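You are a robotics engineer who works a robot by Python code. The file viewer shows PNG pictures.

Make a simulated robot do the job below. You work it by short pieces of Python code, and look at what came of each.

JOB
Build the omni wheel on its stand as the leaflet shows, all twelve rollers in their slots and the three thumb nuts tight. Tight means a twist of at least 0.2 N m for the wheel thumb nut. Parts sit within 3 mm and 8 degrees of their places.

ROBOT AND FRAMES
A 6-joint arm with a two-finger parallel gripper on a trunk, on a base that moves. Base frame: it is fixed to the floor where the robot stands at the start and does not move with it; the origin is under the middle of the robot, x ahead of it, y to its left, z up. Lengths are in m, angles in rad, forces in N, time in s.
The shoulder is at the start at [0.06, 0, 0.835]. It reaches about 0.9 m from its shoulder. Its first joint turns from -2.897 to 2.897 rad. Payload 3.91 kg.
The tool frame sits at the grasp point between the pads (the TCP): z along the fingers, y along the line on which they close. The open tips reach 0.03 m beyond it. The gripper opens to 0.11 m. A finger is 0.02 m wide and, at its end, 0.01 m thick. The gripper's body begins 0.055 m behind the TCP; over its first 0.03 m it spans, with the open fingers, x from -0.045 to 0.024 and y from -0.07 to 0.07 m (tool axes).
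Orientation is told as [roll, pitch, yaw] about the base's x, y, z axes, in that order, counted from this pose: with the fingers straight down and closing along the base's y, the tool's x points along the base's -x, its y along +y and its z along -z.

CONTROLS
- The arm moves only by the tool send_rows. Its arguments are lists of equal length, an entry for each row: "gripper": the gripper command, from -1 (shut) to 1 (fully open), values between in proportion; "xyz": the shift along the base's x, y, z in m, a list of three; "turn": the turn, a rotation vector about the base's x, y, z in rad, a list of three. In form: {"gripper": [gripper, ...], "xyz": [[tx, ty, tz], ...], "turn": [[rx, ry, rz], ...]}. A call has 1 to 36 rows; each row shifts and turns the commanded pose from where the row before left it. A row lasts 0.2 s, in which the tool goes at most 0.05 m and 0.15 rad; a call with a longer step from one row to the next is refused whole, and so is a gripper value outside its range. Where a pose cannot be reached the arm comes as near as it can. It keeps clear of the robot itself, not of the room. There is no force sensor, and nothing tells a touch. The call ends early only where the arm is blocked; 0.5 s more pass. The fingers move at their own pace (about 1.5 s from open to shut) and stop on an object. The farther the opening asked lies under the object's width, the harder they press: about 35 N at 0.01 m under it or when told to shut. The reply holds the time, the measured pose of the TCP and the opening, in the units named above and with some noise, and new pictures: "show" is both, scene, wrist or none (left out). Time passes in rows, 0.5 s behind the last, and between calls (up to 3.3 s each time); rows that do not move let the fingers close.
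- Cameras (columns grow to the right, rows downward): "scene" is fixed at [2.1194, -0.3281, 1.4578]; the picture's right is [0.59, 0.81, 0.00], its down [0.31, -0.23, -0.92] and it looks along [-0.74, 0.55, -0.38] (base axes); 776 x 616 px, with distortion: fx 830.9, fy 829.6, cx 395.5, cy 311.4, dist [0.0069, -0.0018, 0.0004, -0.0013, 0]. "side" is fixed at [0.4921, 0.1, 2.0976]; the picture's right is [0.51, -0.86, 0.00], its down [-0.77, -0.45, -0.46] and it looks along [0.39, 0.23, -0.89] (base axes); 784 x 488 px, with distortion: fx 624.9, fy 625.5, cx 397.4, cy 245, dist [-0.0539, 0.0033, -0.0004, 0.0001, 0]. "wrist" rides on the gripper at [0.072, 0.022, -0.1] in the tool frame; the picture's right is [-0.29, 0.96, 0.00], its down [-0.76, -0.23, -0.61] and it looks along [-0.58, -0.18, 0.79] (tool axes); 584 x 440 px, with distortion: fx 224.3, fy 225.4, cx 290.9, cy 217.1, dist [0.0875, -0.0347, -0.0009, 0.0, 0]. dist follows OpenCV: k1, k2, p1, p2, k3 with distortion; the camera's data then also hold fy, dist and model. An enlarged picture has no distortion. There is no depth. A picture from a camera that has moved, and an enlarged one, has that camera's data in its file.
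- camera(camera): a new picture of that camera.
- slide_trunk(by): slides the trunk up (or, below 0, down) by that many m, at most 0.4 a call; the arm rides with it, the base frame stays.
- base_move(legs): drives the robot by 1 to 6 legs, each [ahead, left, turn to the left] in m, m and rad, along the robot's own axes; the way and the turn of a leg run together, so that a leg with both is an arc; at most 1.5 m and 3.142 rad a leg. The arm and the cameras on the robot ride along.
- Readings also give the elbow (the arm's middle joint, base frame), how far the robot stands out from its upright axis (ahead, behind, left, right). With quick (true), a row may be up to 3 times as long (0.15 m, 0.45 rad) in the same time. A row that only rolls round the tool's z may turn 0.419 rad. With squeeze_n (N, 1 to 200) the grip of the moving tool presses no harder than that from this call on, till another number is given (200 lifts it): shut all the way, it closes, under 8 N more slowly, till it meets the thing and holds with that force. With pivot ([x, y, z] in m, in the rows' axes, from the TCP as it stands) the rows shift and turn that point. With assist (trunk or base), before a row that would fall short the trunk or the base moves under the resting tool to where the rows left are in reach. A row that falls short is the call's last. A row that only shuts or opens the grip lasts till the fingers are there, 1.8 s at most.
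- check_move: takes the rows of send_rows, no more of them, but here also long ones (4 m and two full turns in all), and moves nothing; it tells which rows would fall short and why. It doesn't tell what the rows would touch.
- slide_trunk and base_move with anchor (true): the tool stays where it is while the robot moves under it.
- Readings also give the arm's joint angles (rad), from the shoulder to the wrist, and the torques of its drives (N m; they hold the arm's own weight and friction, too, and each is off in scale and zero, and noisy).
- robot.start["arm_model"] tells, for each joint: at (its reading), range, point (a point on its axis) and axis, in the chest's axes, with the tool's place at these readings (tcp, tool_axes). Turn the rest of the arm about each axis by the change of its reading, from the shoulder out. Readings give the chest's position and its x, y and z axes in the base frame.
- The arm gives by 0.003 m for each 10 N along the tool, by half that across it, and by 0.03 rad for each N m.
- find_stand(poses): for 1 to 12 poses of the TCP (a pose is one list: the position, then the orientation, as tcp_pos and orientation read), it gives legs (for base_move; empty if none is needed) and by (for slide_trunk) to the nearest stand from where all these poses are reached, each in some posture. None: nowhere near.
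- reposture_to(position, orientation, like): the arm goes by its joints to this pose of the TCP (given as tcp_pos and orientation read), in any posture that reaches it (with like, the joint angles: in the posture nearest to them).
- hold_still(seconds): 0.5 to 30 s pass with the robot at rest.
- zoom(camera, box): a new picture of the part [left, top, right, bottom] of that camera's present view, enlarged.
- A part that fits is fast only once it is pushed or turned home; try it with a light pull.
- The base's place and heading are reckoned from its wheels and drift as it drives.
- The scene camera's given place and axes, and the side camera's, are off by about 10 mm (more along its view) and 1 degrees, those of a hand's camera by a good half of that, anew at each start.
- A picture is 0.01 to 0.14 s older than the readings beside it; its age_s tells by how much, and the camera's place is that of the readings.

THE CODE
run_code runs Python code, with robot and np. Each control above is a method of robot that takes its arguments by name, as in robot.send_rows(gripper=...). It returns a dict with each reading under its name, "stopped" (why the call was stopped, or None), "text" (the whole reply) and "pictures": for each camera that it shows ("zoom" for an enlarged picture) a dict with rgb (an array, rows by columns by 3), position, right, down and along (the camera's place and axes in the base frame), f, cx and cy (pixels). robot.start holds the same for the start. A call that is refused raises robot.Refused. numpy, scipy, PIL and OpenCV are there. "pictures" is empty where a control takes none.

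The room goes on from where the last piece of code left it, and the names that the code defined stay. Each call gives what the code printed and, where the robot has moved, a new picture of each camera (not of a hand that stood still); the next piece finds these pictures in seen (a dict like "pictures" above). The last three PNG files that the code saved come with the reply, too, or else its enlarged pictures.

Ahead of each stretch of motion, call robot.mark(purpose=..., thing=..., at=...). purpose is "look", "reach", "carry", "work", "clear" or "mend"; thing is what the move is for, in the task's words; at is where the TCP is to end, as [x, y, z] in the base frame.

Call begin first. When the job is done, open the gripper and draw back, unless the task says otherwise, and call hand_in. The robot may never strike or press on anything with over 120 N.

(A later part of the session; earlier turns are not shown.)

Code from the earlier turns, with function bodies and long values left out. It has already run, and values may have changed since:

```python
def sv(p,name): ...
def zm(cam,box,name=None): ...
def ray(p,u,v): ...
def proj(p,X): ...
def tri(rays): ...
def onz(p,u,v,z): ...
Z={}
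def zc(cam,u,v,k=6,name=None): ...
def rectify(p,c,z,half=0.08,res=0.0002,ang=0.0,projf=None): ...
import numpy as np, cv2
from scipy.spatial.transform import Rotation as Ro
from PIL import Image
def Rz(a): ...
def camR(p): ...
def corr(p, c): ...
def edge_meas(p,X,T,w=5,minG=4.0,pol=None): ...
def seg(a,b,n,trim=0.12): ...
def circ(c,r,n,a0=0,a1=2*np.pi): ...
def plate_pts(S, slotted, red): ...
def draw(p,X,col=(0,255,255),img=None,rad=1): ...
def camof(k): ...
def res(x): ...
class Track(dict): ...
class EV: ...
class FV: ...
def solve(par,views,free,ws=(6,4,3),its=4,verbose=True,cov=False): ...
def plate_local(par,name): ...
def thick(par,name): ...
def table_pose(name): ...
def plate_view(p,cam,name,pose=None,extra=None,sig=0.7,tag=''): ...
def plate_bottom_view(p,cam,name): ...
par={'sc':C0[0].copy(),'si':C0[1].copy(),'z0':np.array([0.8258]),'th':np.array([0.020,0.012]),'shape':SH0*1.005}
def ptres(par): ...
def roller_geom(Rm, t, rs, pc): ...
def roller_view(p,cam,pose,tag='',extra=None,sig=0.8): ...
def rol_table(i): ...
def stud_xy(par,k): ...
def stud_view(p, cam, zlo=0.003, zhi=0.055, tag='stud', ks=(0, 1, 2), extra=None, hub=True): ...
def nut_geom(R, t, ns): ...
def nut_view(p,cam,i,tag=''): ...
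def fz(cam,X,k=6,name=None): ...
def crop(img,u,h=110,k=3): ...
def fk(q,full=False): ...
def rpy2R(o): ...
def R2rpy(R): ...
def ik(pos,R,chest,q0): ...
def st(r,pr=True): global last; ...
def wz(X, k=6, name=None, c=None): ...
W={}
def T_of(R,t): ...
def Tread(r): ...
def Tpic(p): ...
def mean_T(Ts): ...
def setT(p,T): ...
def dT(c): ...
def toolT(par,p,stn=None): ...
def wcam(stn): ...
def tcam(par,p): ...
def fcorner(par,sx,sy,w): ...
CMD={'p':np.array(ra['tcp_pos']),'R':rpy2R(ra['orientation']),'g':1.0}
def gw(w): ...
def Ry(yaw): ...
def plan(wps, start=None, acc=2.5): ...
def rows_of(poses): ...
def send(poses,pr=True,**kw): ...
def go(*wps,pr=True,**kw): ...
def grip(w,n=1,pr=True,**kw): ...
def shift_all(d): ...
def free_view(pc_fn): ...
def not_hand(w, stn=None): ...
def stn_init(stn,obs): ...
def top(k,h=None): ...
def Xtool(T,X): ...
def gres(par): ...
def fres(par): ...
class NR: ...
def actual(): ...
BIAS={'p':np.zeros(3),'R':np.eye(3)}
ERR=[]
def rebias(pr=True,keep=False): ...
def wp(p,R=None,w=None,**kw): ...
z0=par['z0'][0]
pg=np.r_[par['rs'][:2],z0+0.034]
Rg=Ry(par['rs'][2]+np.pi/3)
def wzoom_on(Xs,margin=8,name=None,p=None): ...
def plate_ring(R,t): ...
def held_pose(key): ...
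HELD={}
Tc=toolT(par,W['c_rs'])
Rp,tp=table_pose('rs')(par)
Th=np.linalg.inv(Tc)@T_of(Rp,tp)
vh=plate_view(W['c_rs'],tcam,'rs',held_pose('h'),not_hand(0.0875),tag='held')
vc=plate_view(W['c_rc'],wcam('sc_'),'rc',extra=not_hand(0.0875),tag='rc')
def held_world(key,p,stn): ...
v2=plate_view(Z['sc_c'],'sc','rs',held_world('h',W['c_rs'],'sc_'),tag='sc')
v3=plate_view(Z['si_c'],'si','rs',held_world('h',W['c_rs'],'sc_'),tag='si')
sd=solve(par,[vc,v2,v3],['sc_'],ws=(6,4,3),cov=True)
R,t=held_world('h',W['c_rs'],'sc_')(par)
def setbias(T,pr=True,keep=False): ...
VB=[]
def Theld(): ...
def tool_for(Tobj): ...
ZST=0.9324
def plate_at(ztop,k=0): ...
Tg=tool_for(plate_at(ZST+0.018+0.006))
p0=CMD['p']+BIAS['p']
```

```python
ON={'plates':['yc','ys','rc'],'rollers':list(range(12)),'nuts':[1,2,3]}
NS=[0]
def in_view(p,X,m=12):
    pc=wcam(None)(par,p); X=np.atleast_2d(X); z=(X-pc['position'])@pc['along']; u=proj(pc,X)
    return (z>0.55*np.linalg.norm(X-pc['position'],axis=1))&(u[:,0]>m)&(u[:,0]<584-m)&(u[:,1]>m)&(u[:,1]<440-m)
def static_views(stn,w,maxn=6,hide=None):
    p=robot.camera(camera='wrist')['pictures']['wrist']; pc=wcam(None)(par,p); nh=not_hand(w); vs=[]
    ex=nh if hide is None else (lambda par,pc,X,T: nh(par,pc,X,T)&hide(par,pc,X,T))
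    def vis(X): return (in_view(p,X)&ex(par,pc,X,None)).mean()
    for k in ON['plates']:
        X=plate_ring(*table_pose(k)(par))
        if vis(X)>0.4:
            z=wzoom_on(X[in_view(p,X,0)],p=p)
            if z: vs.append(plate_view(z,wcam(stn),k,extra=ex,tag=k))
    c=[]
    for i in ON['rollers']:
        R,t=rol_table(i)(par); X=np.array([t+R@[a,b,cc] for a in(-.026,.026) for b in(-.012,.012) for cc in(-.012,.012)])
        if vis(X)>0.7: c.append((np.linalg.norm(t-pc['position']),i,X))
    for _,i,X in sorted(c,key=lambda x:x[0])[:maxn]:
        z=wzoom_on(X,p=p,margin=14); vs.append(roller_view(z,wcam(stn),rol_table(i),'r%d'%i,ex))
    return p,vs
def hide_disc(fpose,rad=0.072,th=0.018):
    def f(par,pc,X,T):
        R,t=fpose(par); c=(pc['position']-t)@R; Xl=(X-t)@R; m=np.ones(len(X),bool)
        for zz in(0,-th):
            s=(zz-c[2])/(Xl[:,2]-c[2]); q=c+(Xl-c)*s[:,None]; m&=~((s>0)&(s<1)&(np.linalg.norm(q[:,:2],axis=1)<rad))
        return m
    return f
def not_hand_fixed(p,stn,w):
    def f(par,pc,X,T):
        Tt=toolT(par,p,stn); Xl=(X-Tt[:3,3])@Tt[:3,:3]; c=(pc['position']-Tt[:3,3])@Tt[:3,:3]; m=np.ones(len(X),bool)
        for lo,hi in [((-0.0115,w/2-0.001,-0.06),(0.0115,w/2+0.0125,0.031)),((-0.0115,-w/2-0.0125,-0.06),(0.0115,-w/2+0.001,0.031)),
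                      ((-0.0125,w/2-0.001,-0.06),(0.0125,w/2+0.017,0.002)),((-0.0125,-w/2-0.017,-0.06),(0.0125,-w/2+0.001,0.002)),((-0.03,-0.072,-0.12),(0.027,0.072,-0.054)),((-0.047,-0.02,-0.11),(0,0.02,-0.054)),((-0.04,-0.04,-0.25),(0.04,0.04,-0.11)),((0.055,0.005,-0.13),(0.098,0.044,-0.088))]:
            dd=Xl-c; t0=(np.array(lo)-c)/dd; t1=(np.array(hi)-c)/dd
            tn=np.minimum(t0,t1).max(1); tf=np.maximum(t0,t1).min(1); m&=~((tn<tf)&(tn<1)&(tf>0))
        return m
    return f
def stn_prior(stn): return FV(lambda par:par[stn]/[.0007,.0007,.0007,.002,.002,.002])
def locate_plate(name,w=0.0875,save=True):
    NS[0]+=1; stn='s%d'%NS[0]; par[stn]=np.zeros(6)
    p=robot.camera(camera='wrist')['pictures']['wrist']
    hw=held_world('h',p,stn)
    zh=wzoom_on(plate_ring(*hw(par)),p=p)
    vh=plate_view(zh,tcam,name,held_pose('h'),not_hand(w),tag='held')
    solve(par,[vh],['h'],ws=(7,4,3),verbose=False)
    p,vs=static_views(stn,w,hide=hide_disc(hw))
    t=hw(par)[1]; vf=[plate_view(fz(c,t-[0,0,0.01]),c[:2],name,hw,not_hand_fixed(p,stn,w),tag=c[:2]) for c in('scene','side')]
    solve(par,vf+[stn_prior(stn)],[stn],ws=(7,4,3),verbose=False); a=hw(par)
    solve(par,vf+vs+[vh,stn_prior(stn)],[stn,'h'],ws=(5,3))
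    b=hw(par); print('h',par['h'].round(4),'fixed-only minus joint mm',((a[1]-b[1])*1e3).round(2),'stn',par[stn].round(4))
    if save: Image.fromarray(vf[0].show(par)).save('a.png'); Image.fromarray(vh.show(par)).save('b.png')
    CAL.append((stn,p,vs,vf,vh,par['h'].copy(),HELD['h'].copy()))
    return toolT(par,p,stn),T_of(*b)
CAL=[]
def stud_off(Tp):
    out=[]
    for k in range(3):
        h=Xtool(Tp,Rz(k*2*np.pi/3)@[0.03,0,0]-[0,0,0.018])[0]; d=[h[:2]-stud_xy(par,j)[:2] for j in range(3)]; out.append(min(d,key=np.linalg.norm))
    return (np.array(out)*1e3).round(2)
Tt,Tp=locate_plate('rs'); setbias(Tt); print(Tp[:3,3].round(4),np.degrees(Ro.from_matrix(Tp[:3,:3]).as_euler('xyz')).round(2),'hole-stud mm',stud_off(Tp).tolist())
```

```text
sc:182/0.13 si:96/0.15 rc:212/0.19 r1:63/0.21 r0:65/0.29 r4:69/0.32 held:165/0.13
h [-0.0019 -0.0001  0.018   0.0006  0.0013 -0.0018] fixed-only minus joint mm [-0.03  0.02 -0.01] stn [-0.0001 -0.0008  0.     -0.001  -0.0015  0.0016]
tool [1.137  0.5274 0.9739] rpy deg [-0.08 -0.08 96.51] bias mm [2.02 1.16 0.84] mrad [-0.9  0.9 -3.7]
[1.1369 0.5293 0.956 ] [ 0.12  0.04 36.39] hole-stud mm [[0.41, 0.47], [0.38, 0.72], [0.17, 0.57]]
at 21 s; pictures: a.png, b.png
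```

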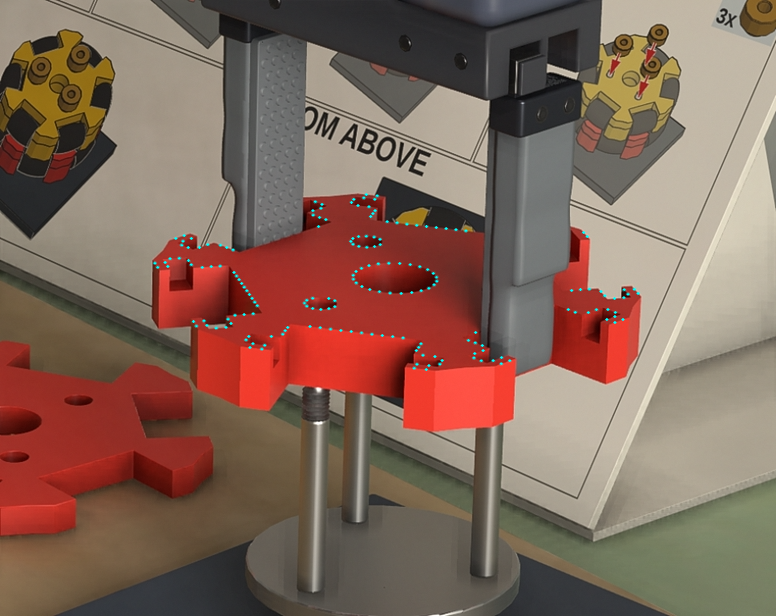

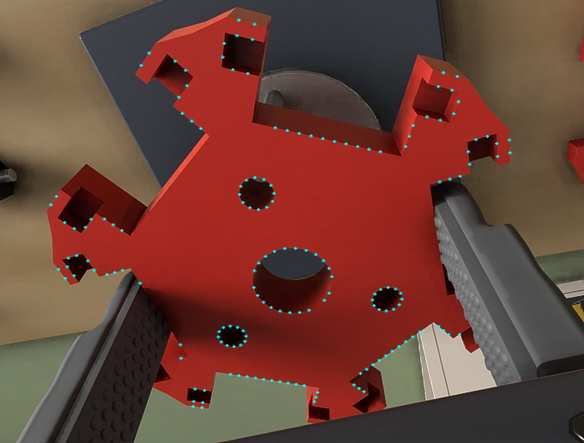

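```python
ZH=z0+0.0359
def lower_to(ztop,k=0,v=0.008,pre=None):
    Tg=tool_for(plate_at(ztop,k)); w=[]
    if pre is not None: w.append(wp(np.r_[Tg[:2,3],Tg[2,3]+pre-ztop],Tg[:3,:3],v=0.006,b=0.001))
    w.append(wp(Tg[:3,3],Tg[:3,:3],v=v)); r=go(*w); dz=r['tcp_pos'][2]-Tg[2,3]; print('dz mm',round(dz*1e3,1)); return dz
dz=lower_to(ZST+0.018-0.008,pre=ZST+0.018+0.003,v=0.005)
if dz<0.0025:
    dz=lower_to(ZH+0.018+0.0002,v=0.014)
    Tt,Tp=locate_plate('rs'); setbias(Tt,keep=True); print(Tp[:3,3].round(4),ZH+0.018,np.degrees(Ro.from_matrix(Tp[:3,:3]).as_euler('xyz')).round(2),'hole-stud mm',stud_off(Tp).tolist())
```

```text
t 21.7 n3 tcp [1.1362, 0.5258, 0.9593] err mm [ 1.6  0.1 -0.2] mrad [-2.  1.  1.] w 0.0875 q [-0.06  0.79  1.18 -0.    1.18 -0.06] tq [ -0.87 -19.73  -7.8   -0.05  -0.04   0.13] chz 1.0457  ["joints allow a turn about the tool's z of: [2.967, -2.793]"]
dz mm -1.1
t 23.1 n5 tcp [1.1367, 0.5265, 0.904] err mm [2.1 0.8 0.6] mrad [0. 0. 1.] w 0.0875 q [-0.06  0.87  1.22 -0.    1.05 -0.06] tq [ -0.88 -19.68  -7.68   0.13   0.11   0.1 ] chz 1.0457  ["joints allow a turn about the tool's z of: [2.967, -2.967]"]
dz mm -0.2
sc:165/0.13 si:89/0.13 rc:124/0.22 r0:67/0.15 held:154/0.16
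h [-0.0019 -0.0001  0.0179  0.0006  0.0018 -0.0017] fixed-only minus joint mm [ 0.01 -0.01  0.01] stn [-0.0001 -0.0002 -0.0005 -0.0006 -0.0017 -0.0007]
tool [1.1361 0.5269 0.9042] rpy deg [-0.14 -0.07 97.01] bias mm [1.52 1.14 0.85] mrad [0.4 1.7 0.2]
[1.136  0.5288 0.8863] 0.8860317655697071 [ 0.06  0.01 36.89] hole-stud mm [[-0.6, 0.08], [-0.57, -0.11], [-0.42, 0.01]]
at 23 s; pictures: scene, wrist, side, a.png, b.png
```

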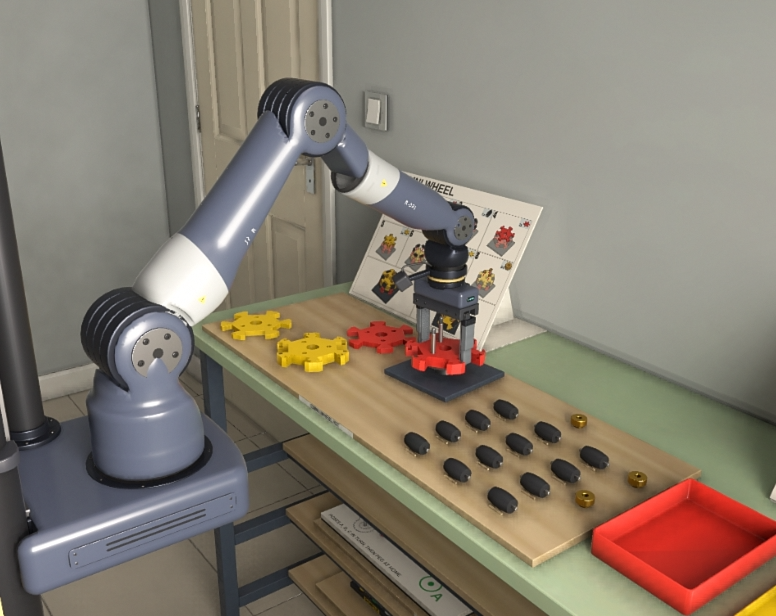

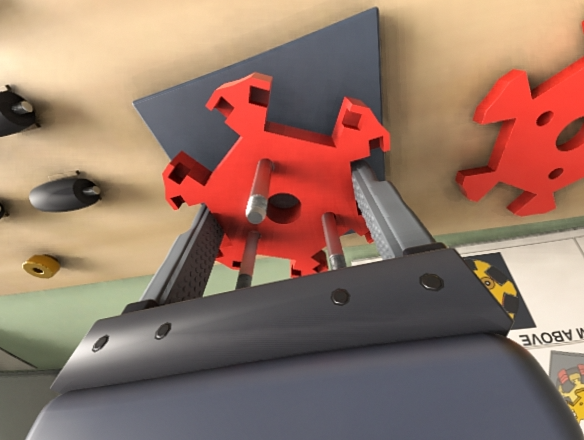

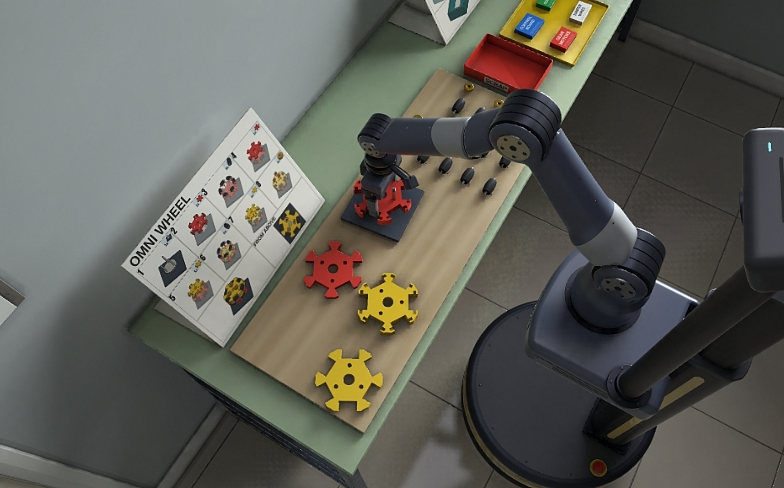

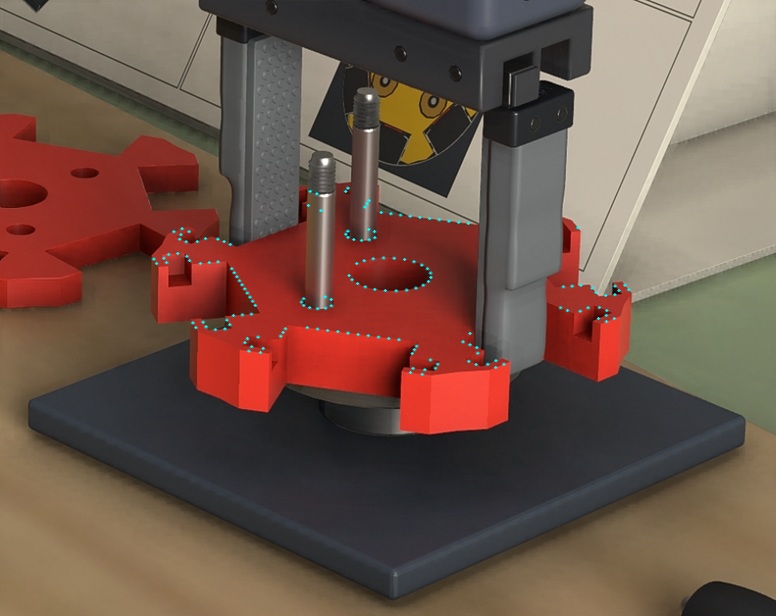

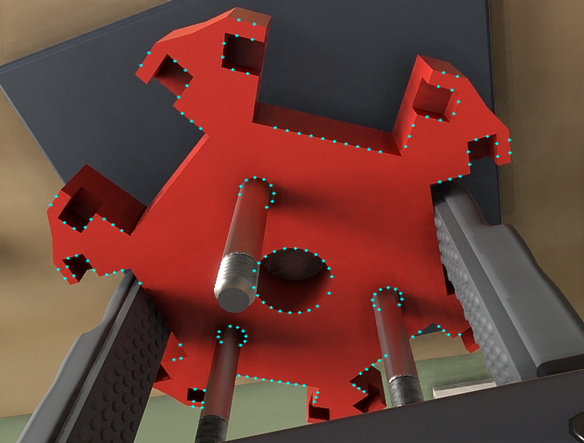

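```python
TH=np.radians(34)
def roller_tool(c,phi,psi_sign,th=TH,d=0.0033):
    # tool pose holding a roller centred at c in the notch of direction phi
    rad=np.array([np.cos(phi),np.sin(phi),0]); z=-np.sin(th)*rad-np.cos(th)*np.array([0,0,1.]); y=psi_sign*(np.cos(th)*rad-np.sin(th)*np.array([0,0,1.]))
    R=np.c_[np.cross(y,z),y,z]; return T_of(R,np.array(c)-z*(0.03-d))
def seat(phi,ztop,c=None):
    c=par['st'][:2] if c is None else c
    return np.r_[c+0.058*np.array([np.cos(phi),np.sin(phi)]),ztop-0.0035]
def psi_for(phi):
    # closing axis sign with the yaw nearest to 35 deg
    o=[((np.degrees(phi)-90*s+145)%360-145,s) for s in(1,-1)]; return min(o,key=lambda x:abs(x[0]-40))
for dy,cz in [(0.05,1.0),(0.05,0.95),(0.065,1.0),(0.065,0.95),(0.065,0.9),(0.08,0.92)]:
    ch=(np.array([1.167,-0.0708+dy,cz]),Rz(np.pi/2)); print('---',dy,cz)
    out=[]
    for lay,zt,o in(('R',0.886,30),('Y',0.914,0)):
        s=''
        for k in range(6):
            phi=par['st'][2]+np.radians(o+60*k); ps_,sg=psi_for(phi); T=roller_tool(seat(phi,zt),phi,sg); qs=[]
            for up in(0,0.05):
                q,e=ik(T[:3,3]+[0,0,up],T[:3,:3],ch,[0,0.8,0,1,0,1.2,np.radians(90-ps_)]); qs.append(q if e<1e-4 else q*np.nan)
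            s+=' %s%3d: q4 %.2f/%.2f q5 %5.2f q6 %.2f|'%(lay,np.degrees(phi)%360,qs[0][3],qs[1][3],qs[0][4],qs[0][5])
        print(s)
    print([(k,q.round(2)[[1,3,5]].tolist()) for k,z in [('r3',0.871),('n2',0.87),('st',1.0)] for q,e in [ik(np.r_[par[k][:2],z],Ry(0),ch,[0,0.8,0,1,0,1.3,1.5])]])
cS=corr(seen['scene'],par['sc']); cI=corr(seen['side'],par['si'])
zm('side',[430,200,720,400],'a.png'); zm('scene',[0,380,330,616],'b.png');
```

```text
--- 0.05 1.0
 R 66: q4 0.47/0.40 q5  0.21 q6 2.00| R126: q4 0.53/0.46 q5 -0.25 q6 1.95| R186: q4 1.30/1.26 q5 -0.59 q6 1.29| R246: q4 1.95/1.91 q5 -0.97 q6 0.47| R306: q4 1.91/1.86 q5  0.94 q6 0.56| R  6: q4 1.22/1.18 q5  0.55 q6 1.37|
 Y 36: q4 0.80/0.73 q5  0.39 q6 1.77| Y 96: q4 0.27/0.13 q5 -0.03 q6 2.17| Y156: q4 0.88/0.82 q5 -0.42 q6 1.70| Y216: q4 1.65/1.60 q5 -0.74 q6 0.96| Y276: q4 2.03/1.96 q5  0.21 q6 0.22| Y336: q4 1.58/1.53 q5  0.70 q6 1.04|
[('r3', [0.43, 1.97, 0.74]), ('n2', [1.08, 0.77, 1.29]), ('st', [0.58, 1.26, 1.31])]
--- 0.05 0.95
 R 66: q4 0.40/0.27 q5  0.22 q6 2.11| R126: q4 0.46/0.35 q5 -0.26 q6 2.05| R186: q4 1.26/1.20 q5 -0.57 q6 1.39| R246: q4 1.91/1.84 q5 -0.75 q6 0.58| R306: q4 1.86/1.80 q5  0.77 q6 0.66| R  6: q4 1.18/1.12 q5  0.54 q6 1.46|
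 Y 36: q4 0.73/0.64 q5  0.40 q6 1.87| Y 96: q4 0.13/nan q5 -0.03 q6 2.32| Y156: q4 0.82/0.73 q5 -0.43 q6 1.80| Y216: q4 1.60/1.52 q5 -0.68 q6 1.06| Y276: q4 1.96/1.88 q5  0.12 q6 0.40| Y336: q4 1.53/1.46 q5  0.66 q6 1.14|
[('r3', [0.31, 1.93, 0.91]), ('n2', [1.03, 0.71, 1.4]), ('st', [0.54, 1.16, 1.44])]
--- 0.065 1.0
 R 66: q4 0.59/0.53 q5  0.20 q6 1.94| R126: q4 0.64/0.58 q5 -0.24 q6 1.90| R186: q4 1.36/1.32 q5 -0.59 q6 1.28| R246: q4 2.00/1.95 q5 -1.00 q6 0.47| R306: q4 1.96/1.91 q5  0.96 q6 0.55| R  6: q4 1.28/1.24 q5  0.55 q6 1.34|
 Y 36: q4 0.88/0.82 q5  0.39 q6 1.73| Y 96: q4 0.43/0.34 q5 -0.02 q6 2.09| Y156: q4 0.96/0.90 q5 -0.42 q6 1.67| Y216: q4 1.70/1.64 q5 -0.74 q6 0.95| Y276: q4 2.07/2.01 q5  0.22 q6 0.21| Y336: q4 1.63/1.58 q5  0.71 q6 1.03|
[('r3', [0.4, 2.02, 0.73]), ('n2', [1.05, 0.84, 1.26]), ('st', [0.54, 1.31, 1.29])]
--- 0.065 0.95
 R 66: q4 0.53/0.43 q5  0.21 q6 2.04| R126: q4 0.58/0.49 q5 -0.25 q6 2.00| R186: q4 1.32/1.25 q5 -0.57 q6 1.37| R246: q4 1.95/1.88 q5 -0.77 q6 0.58| R306: q4 1.91/1.84 q5  0.78 q6 0.66| R  6: q4 1.24/1.18 q5  0.54 q6 1.44|
 Y 36: q4 0.82/0.73 q5  0.40 q6 1.83| Y 96: q4 0.34/0.16 q5 -0.03 q6 2.22| Y156: q4 0.90/0.81 q5 -0.43 q6 1.77| Y216: q4 1.64/1.57 q5 -0.68 q6 1.06| Y276: q4 2.01/1.92 q5  0.12 q6 0.39| Y336: q4 1.58/1.51 q5  0.66 q6 1.13|
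[('r3', [0.27, 1.97, 0.9]), ('n2', [0.99, 0.79, 1.36]), ('st', [0.5, 1.22, 1.42])]
--- 0.065 0.9
 R 66: q4 0.43/0.27 q5  0.23 q6 2.16| R126: q4 0.49/0.35 q5 -0.27 q6 2.12| R186: q4 1.25/1.17 q5 -0.56 q6 1.48| R246: q4 1.88/1.79 q5 -0.62 q6 0.71| R306: q4 1.84/1.75 q5  0.66 q6 0.78| R  6: q4 1.18/1.10 q5  0.54 q6 1.55|
 Y 36: q4 0.73/0.61 q5  0.41 q6 1.95| Y 96: q4 0.16/nan q5 -0.03 q6 2.38| Y156: q4 0.81/0.70 q5 -0.44 q6 1.89| Y216: q4 1.57/1.48 q5 -0.64 q6 1.17| Y276: q4 1.92/1.82 q5  0.08 q6 0.57| Y336: q4 1.51/1.41 q5  0.63 q6 1.25|
[('r3', [0.17, 1.9, 1.07]), ('n2', [0.95, 0.71, 1.48]), ('st', [0.47, 1.1, 1.56])]
--- 0.08 0.92
 R 66: q4 0.60/0.48 q5  0.21 q6 2.06| R126: q4 0.64/0.54 q5 -0.25 q6 2.02| R186: q4 1.34/1.26 q5 -0.56 q6 1.43| R246: q4 1.95/1.87 q5 -0.68 q6 0.66| R306: q4 1.91/1.83 q5  0.71 q6 0.73| R  6: q4 1.27/1.19 q5  0.54 q6 1.49|
 Y 36: q4 0.86/0.76 q5  0.40 q6 1.87| Y 96: q4 0.41/0.23 q5 -0.03 q6 2.22| Y156: q4 0.93/0.83 q5 -0.43 q6 1.81| Y216: q4 1.65/1.56 q5 -0.66 q6 1.13| Y276: q4 2.00/1.90 q5  0.09 q6 0.50| Y336: q4 1.59/1.50 q5  0.64 q6 1.20|
[('r3', [0.18, 1.97, 1.0]), ('n2', [0.93, 0.81, 1.4]), ('st', [0.44, 1.21, 1.49])]
at 23 s; pictures: a.png, b.png
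```

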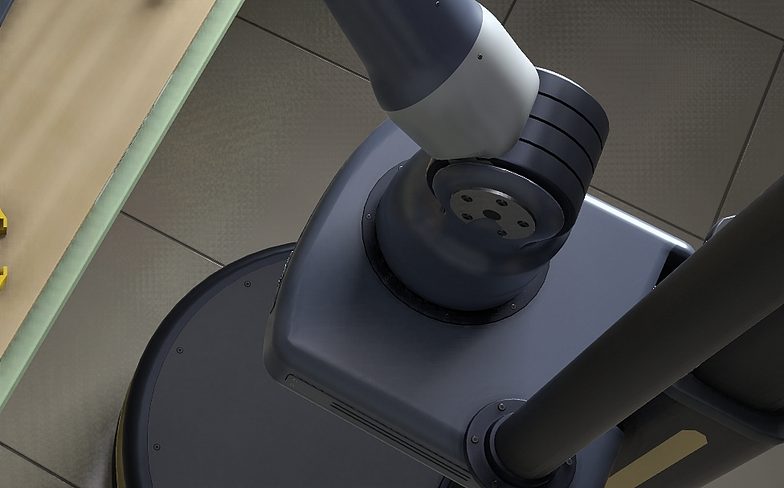

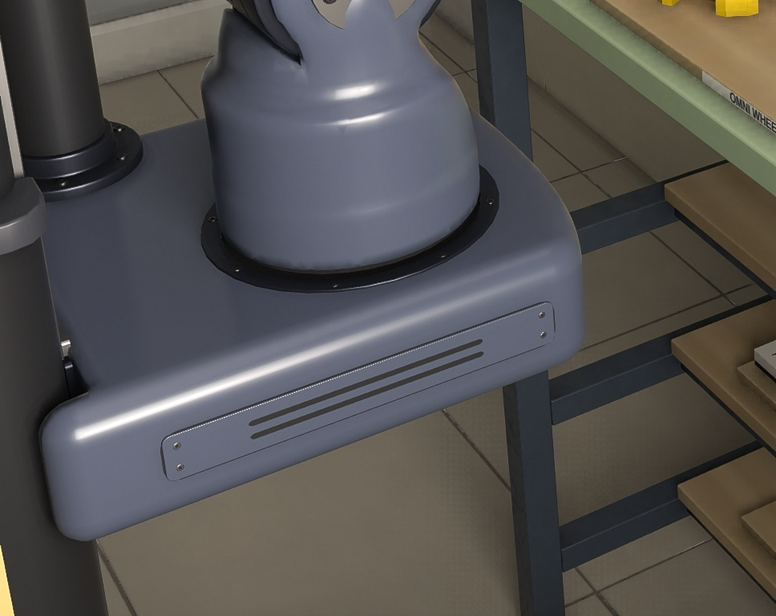

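```python
def chest(): return np.array(last['chest position']),np.array(last['chest axes']).T
print(chest()[1].round(3))
ch=(chest()[0],Rz(np.pi/2))
for k in range(6):
    phi=par['st'][2]+np.radians(30+60*k); ps_,sg=psi_for(phi); T=roller_tool(seat(phi,0.886),phi,sg,np.radians(25),0.003)
    print(round(np.degrees(phi)%360),round(ps_),[q.round(2)[[3,4,5,6]].tolist() if e<1e-4 else None for up in(0,0.03,0.06) for q,e in [ik(T[:3,3]+[0,0,up],T[:3,:3],ch,[0,0.8,0,1,0,1.2,np.radians(90-ps_)])]])
DG=0.003; RYAW=0.013
def pick_pose(i): return np.r_[par['r%d'%i][:2],z0+0.0123-DG+0.03],Ry(RYAW)
BIAS.update(p=np.array([0.0017,0.0011,0.0009]),R=np.eye(3))
robot.mark(purpose='clear',thing='red slotted plate',at=[1.136,0.527,0.98])
grip(0.098)
pp,Rp=pick_pose(0); p0=CMD['p']+BIAS['p']
robot.mark(purpose='reach',thing='roller',at=[float(x) for x in pp])
ps=plan([wp([p0[0],p0[1],0.995],w=0.098,b=0.018,v=0.035),wp(np.r_[pp[:2],0.975],Rp,0.042,b=0.03),wp(pp+[0,0,0.02],Rp,0.042,b=0.002),wp(pp,Rp,0.042,v=0.012)])
for q,Q,g in ps: print((q+BIAS['p']).round(3),round(np.degrees(R2rpy(Q)[2])),round((g+1)*55))
```

```text
[[ 0.001 -1.    -0.   ]
 [ 1.     0.001  0.001]
 [-0.001 -0.     1.   ]]
67 -23 [[0.31, 0.16, 1.88, 1.95], [0.28, 0.16, 1.95, 1.96], [0.22, 0.17, 2.02, 1.97]]
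127 37 [[0.39, -0.19, 1.83, 1.1], [0.36, -0.2, 1.89, 1.09], [0.32, -0.2, 1.95, 1.08]]
187 97 [[1.16, -0.46, 1.19, 0.43], [1.15, -0.45, 1.25, 0.4], [1.12, -0.44, 1.31, 0.37]]
247 -23 [[1.74, -0.58, 0.48, 2.69], [1.72, -0.51, 0.55, 2.61], [1.7, -0.45, 0.62, 2.54]]
307 37 [[1.69, 0.61, 0.55, 0.29], [1.68, 0.54, 0.62, 0.37], [1.66, 0.49, 0.69, 0.44]]
7 97 [[1.08, 0.43, 1.27, -0.5], [1.06, 0.42, 1.33, -0.48], [1.04, 0.42, 1.38, -0.45]]
t 23.7 n1 tcp [1.1352, 0.5269, 0.903] err mm [ 0.6  1.2 -0.4] mrad [-2. -0.  1.] w 0.0974 q [-0.06  0.87  1.22 -0.    1.05 -0.06] tq [ -0.12 -19.49  -6.63   0.03  -0.01   0.05] chz 1.0457  ["joints allow a turn about the tool's z of: [2.967, -2.967]"]
[1.136 0.527 0.915] 97 98
[1.136 0.527 0.944] 97 98
[1.136 0.527 0.979] 97 98
[1.149 0.526 0.993] 90 94
[1.163 0.525 0.992] 82 89
[1.177 0.524 0.99 ] 74 85
[1.191 0.523 0.989] 66 80
[1.205 0.522 0.987] 58 75
[1.22  0.521 0.985] 50 71
[1.234 0.52  0.984] 42 66
[1.248 0.519 0.982] 34 61
[1.262 0.518 0.98 ] 26 57
[1.276 0.517 0.979] 18 52
[1.291 0.516 0.975] 10 47
[1.305 0.515 0.959] 2 43
[1.307 0.515 0.918] 1 42
[1.307 0.515 0.892] 1 42
[1.307 0.515 0.88 ] 1 42
[1.307 0.515 0.871] 1 42
at 24 s; pictures: scene, wrist, side
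```

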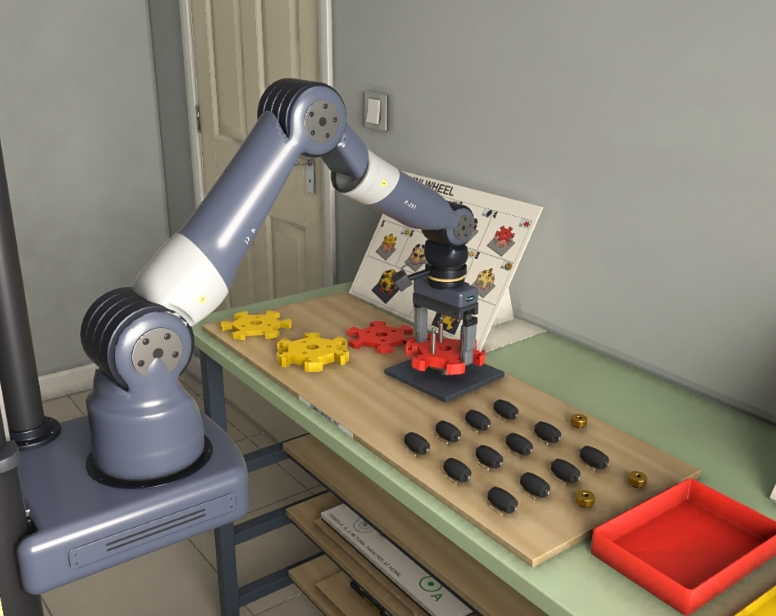

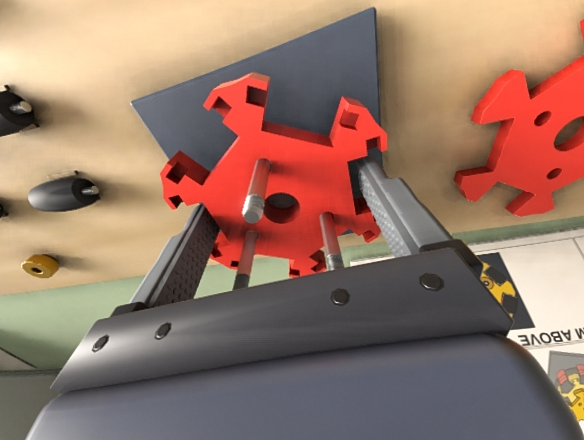

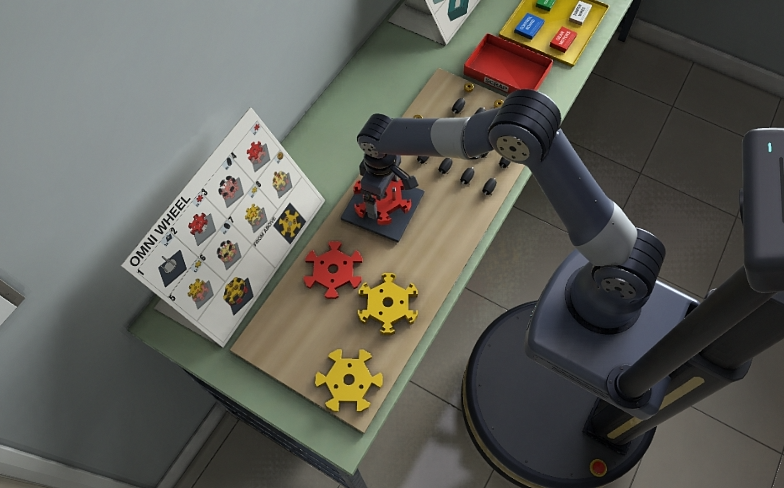

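```python
WH={'name':'rs','z':ZH+0.018}
par['wl']=np.array([0.1360+1,0.5288,np.radians(36.89),ZH+0.018])
def wheel_pose(par): x,y,a,z=par['wl']; return Rz(a),np.array([x,y,z])
def locate_free(w,wheel=True,fit_wheel=False,pr=True):
    NS[0]+=1; stn='s%d'%NS[0]; par[stn]=np.zeros(6)
    p,vs=static_views(stn,w,hide=hide_disc(wheel_pose,0.075,0.03))
    fr=[stn]; extra=[stn_prior(stn)]
    if wheel:
        X=plate_ring(*wheel_pose(par))
        if in_view(p,X).mean()>0.4: vs.append(plate_view(wzoom_on(X[in_view(p,X,0)],p=p),wcam(stn),WH['name'],wheel_pose,not_hand(w),tag='wheel'))
    if fit_wheel:
        vs+=[plate_view(fz(c,wheel_pose(par)[1]),c[:2],WH['name'],wheel_pose,not_hand_fixed(p,stn,w),tag='w'+c[:2]) for c in('scene','side')]; fr.append('wl')
    sd=solve(par,vs+extra,fr,ws=(10,5,3),verbose=pr,cov=True)
    if pr: print('stn',par[stn].round(4),'sd',sd[stn].round(4),'wl',par['wl'].round(4))
    return toolT(par,p,stn)
setbias(locate_free(0.098,fit_wheel=True),keep=True)
```

```text
rc:126/0.20 r0:67/0.14 wheel:186/0.17 wsc:174/0.12 wsi:89/0.18
stn [-0.0009  0.0002 -0.0016 -0.0006 -0.0016  0.002 ] sd [0.     0.     0.     0.0002 0.0006 0.0001] wl [1.136  0.5288 0.6435 0.8861]
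tool [1.1348 0.5271 0.9044] rpy deg [-0.18 -0.   97.01] bias mm [0.26 1.4  1.03] mrad [-0.8  0.8  0.1]
at 24 s; pictures: 132_zoom.png, 133_zoom.png, 134_zoom.png
```

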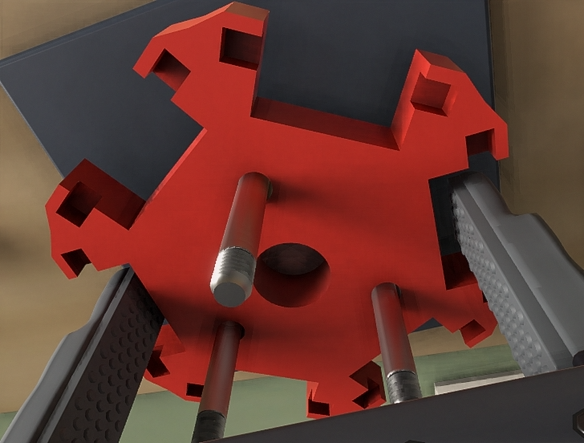

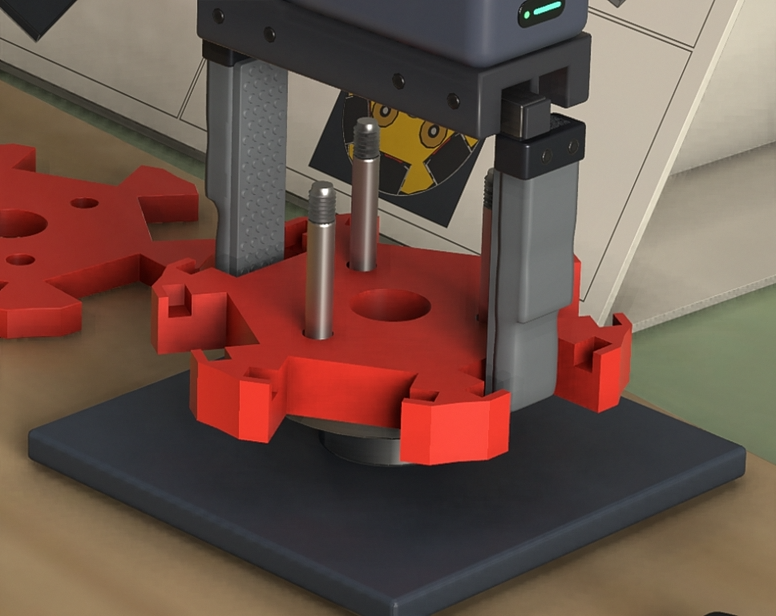

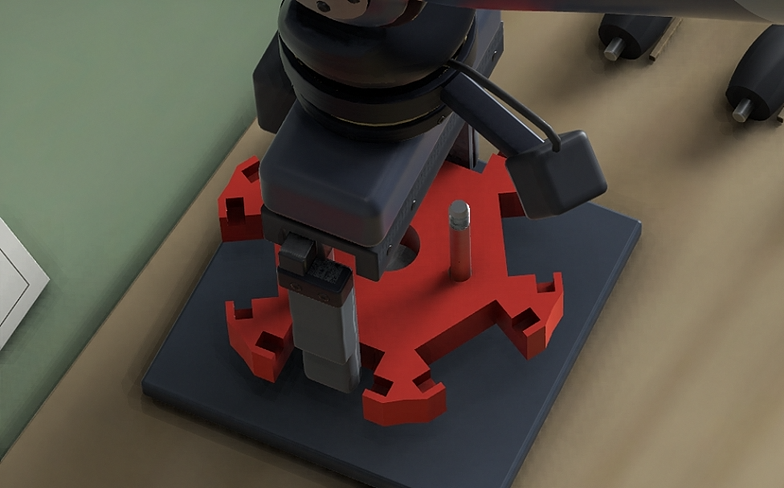

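```python
BIAS.update(p=np.array([0.0008,0.0012,0.0010]),R=np.eye(3))
p0=CMD['p']+BIAS['p']
go(wp([p0[0],p0[1],0.995],w=0.098,b=0.018,v=0.035),wp(np.r_[pp[:2],0.975],Rp,0.042,b=0.03),wp(pp+[0,0,0.02],Rp,0.042,b=0.002),wp(pp,Rp,0.042,v=0.010))
T=locate_free(0.042,wheel=False); setbias(T,keep=True); print('off mm',((T[:3,3]-pp)*1e3).round(2))
```

```text
t 28.1 n20 tcp [1.3092, 0.515, 0.8715] err mm [3.1 1.1 1.1] mrad [-2. -7. -0.] w 0.0427 q [ 0.26  0.94  1.2  -0.    1.    1.3 ] tq [ -0.38 -19.99  -6.25  -0.01  -0.08   0.13] chz 1.0457  ["joints allow a turn about the tool's z of: [1.571, -4.189]"]
r0:64/0.19 r2:66/0.17 r3:70/0.17
stn [-0.0014 -0.0005  0.0001 -0.0007 -0.0005  0.0025] sd [0.0001 0.     0.0001 0.0005 0.001  0.0003] wl [1.136  0.5288 0.6435 0.8861]
tool [1.3096 0.5148 0.8709] rpy deg [-0.05 -0.19  0.59] bias mm [3.47 0.92 0.5 ] mrad [-0.8 -3.4 -2.7]
off mm [ 2.67 -0.28 -0.5 ]
at 28 s; pictures: scene, wrist, side, 137_zoom.png, 138_zoom.png, 139_zoom.png
```

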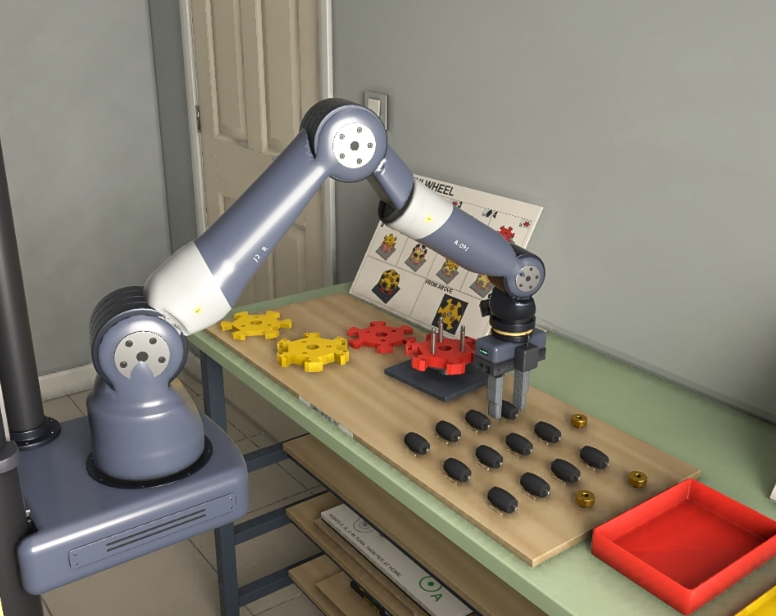

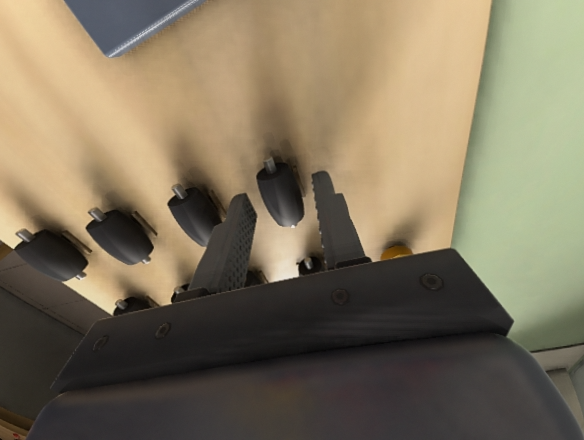

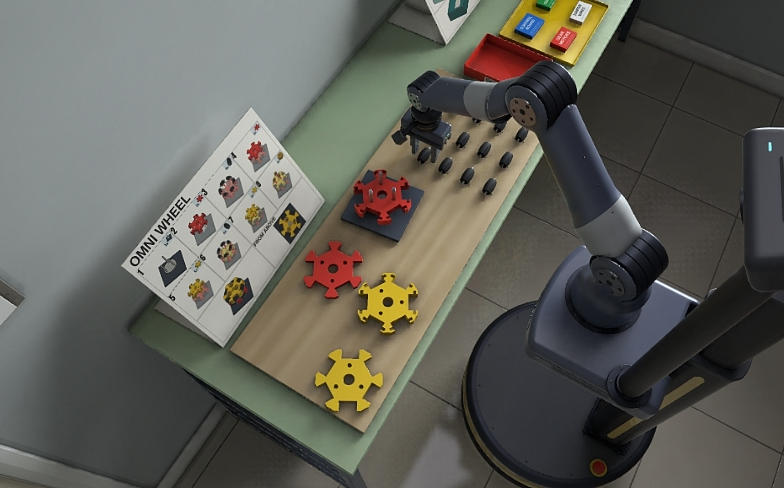

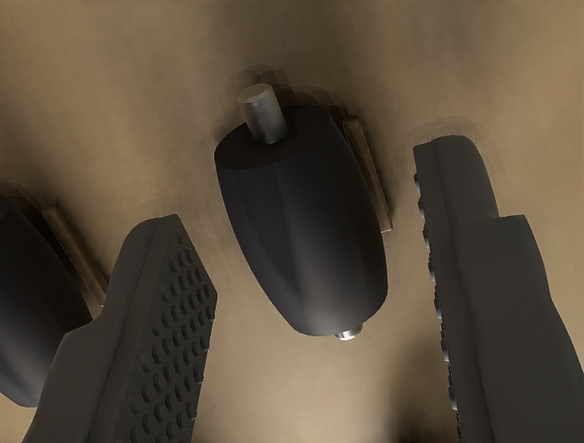

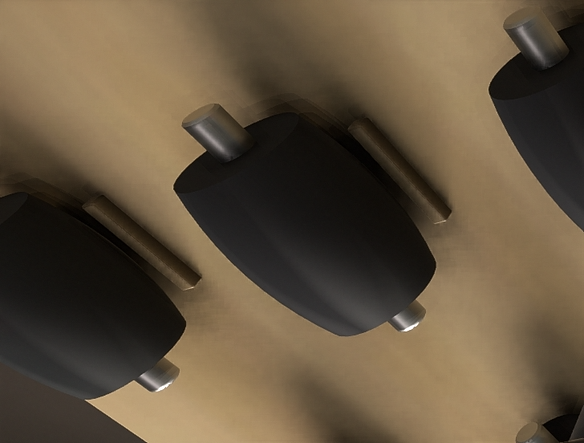

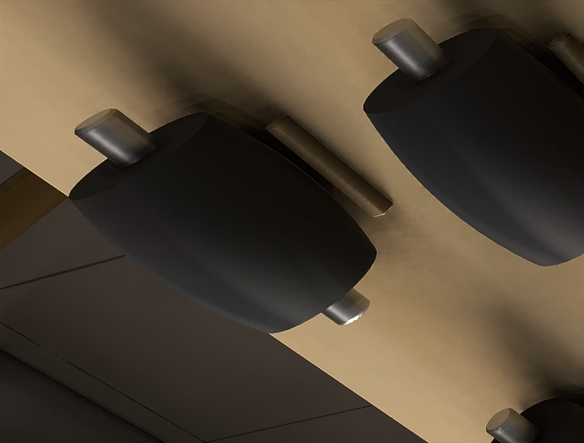

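```python
st(robot.hold_still(seconds=0.5))
T=locate_free(0.042,wheel=False); setbias(T,keep=True); print('off mm',((T[:3,3]-pp)*1e3).round(2))
sv(seen['wrist'],'a.png')
```

```text
t 28.6 tcp [1.3096, 0.5152, 0.872] o [0.0, -0.007, 0.013] w 0.0427 q [0.264, 0.941, 0.0, 1.201, -0.005, 0.998, 1.297] tq [0.07, -19.22, 0.9, -6.61, -0.03, 0.09, 0.06] chz 1.0457 stopped None
r0:63/0.25 r2:69/0.22 r3:69/0.18
stn [-0.0012 -0.0006  0.0002 -0.0005 -0.0005  0.0026] sd [0.0001 0.     0.0001 0.0005 0.001  0.0003] wl [1.136  0.5288 0.6435 0.8861]
tool [1.3098 0.5149 0.8714] rpy deg [-0.02 -0.2   0.6 ] bias mm [3.69 1.06 0.95] mrad [-0.4 -3.5 -2.5]
off mm [ 2.89 -0.14 -0.05]
at 29 s; pictures: scene, wrist, side, a.png
```

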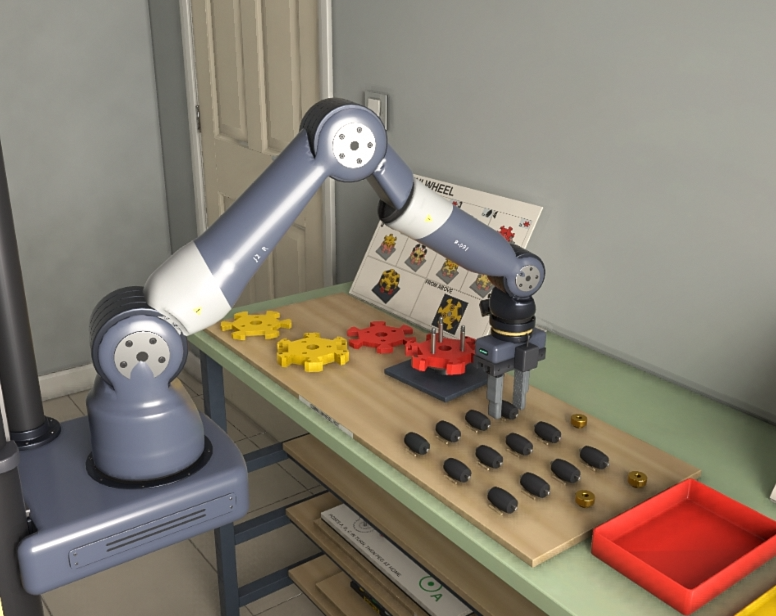

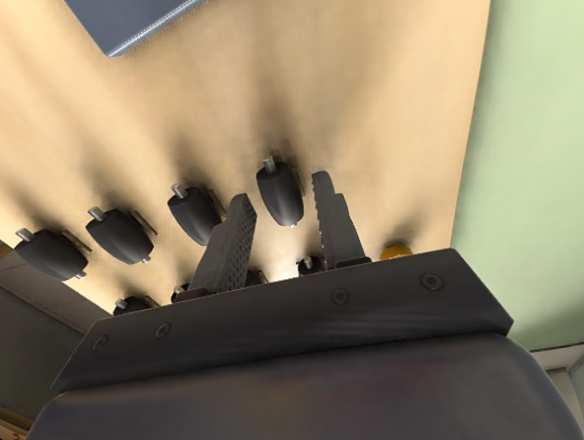

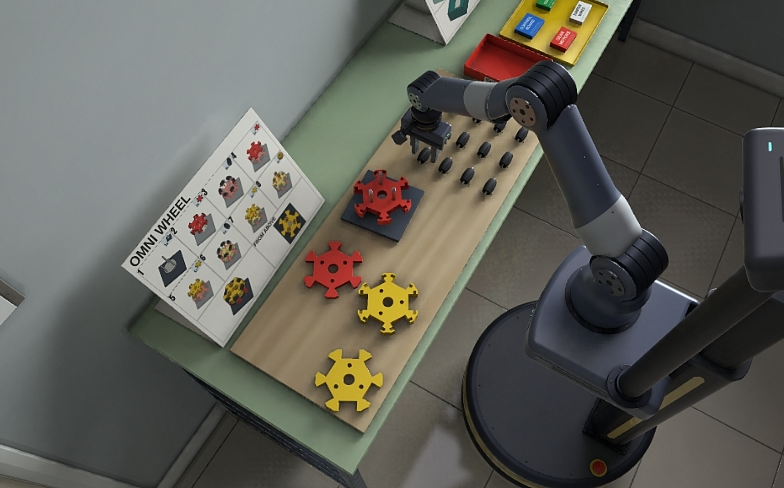

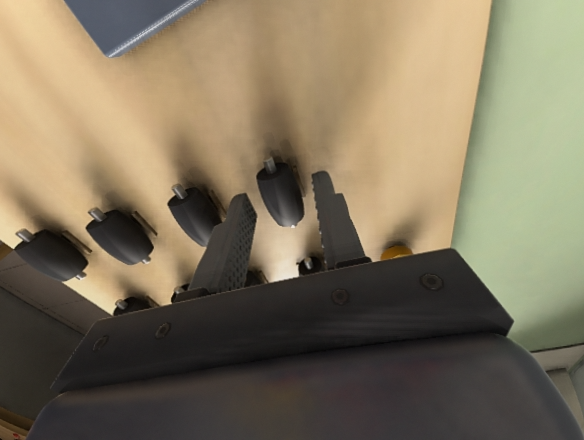

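```python
setbias(T,pr=False); BIAS['R']=np.eye(3)
send([(pp-BIAS['p'],CMD['R'],gw(0.032)),(pp-BIAS['p'],CMD['R'],gw(0.012))])
ON['rollers'].remove(0)
def hr_pose(par):   # held roller in the tool frame: x,y,z, yaw about tool z, pitch about tool y
    c=par['hr']; return Ro.from_euler('zy',c[3:5]).as_matrix(),c[:3]
def hr_world(p,stn):
    def f(par):
        T=toolT(par,p,stn); R,t=hr_pose(par); return T[:3,:3]@R,T[:3,:3]@t+T[:3,3]
    return f
def roller_box(R,t): return np.array([t+R@[a,b,c] for a in(-.027,.027) for b in(-.012,.012) for c in(-.012,.012)])
def fit_held_roller(prior,sig,w=0.025,name='a.png'):
    p=robot.camera(camera='wrist')['pictures']['wrist']; par['hr']=np.array(prior,float)
    z=wzoom_on(roller_box(*hr_world(p,None)(par)),p=p,margin=10)
    def ex(par,pc,X,T):
        c=pc['position']; m=np.ones(len(X),bool)
        for lo,hi in [((-0.0105,w/2+0.0003,-0.06),(0.0105,w/2+0.0125,0.0305)),((-0.0105,-w/2-0.0125,-0.06),(0.0105,-w/2-0.0003,0.0305))]:
            lo=np.array(lo)-0.0009;hi=np.array(hi)+0.0009
            dd=X-c; t0=(lo-c)/dd; t1=(hi-c)/dd; tn=np.minimum(t0,t1).max(1); tf=np.maximum(t0,t1).min(1); m&=~((tn<tf)&(tf>0))
        return m
    v=roller_view(z,tcam,hr_pose,'held',ex,sig=1.2); pr0=np.array(prior,float)
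    pv=FV(lambda par:(par['hr']-pr0)/sig)
    sd=solve(par,[v,pv],['hr'],ws=(14,8,5,4),cov=True,verbose=False)
    r=v.res(par); print('held roller mm',(par['hr'][:3]*1e3).round(2),'deg',np.degrees(par['hr'][3:]).round(2),'sd',(sd['hr']*1e3).round(2),'n',len(r),'med',np.median(np.abs(r)).round(2))
    if name: Image.fromarray(v.show(par)).save(name)
    return v,pv
fit_held_roller([0,0,0.027,0,0],np.array([.003,.001,.001,.05,.05]))
T=locate_free(0.025,wheel=False); setbias(T,keep=True); print('off mm',((T[:3,3]-pp)*1e3).round(2))
print('expected',(np.linalg.inv(T)@np.r_[rol_table(0)(par)[1],1])[:3]*1e3)
sv(fz('scene',rol_table(0)(par)[1]),'b.png')
```

```text
t 29.7 n2 tcp [1.3061, 0.5142, 0.871] err mm [2.9 0.2 0.5] mrad [-2. -7. -0.] w 0.0234 q [ 0.26  0.94  1.2  -0.    1.    1.3 ] tq [ -0.38 -19.79  -6.78  -0.02  -0.04   0.1 ] chz 1.0457  ["joints allow a turn about the tool's z of: [1.571, -4.189]"]
held roller mm [ 0.22  0.06 27.11] deg [-0.26 -0.15] sd [ 0.21  0.14  0.41  5.91 15.79] n 34 med 0.13
r1:50/0.19 r2:63/0.25 r3:68/0.20
stn [-0.0001  0.0013  0.0003 -0.0006 -0.0002  0.0019] sd [0.0001 0.0001 0.0001 0.0006 0.001  0.0004] wl [1.136  0.5288 0.6435 0.8861]
tool [1.307  0.5146 0.8715] rpy deg [-0.11 -0.19  0.58] bias mm [3.71 0.61 1.  ] mrad [-1.9 -3.3 -2.9]
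off mm [ 0.02 -0.45  0.05]
expected [ 0.10256729  0.49854488 27.1683607 ]
at 30 s; pictures: scene, wrist, side, a.png, b.png
```

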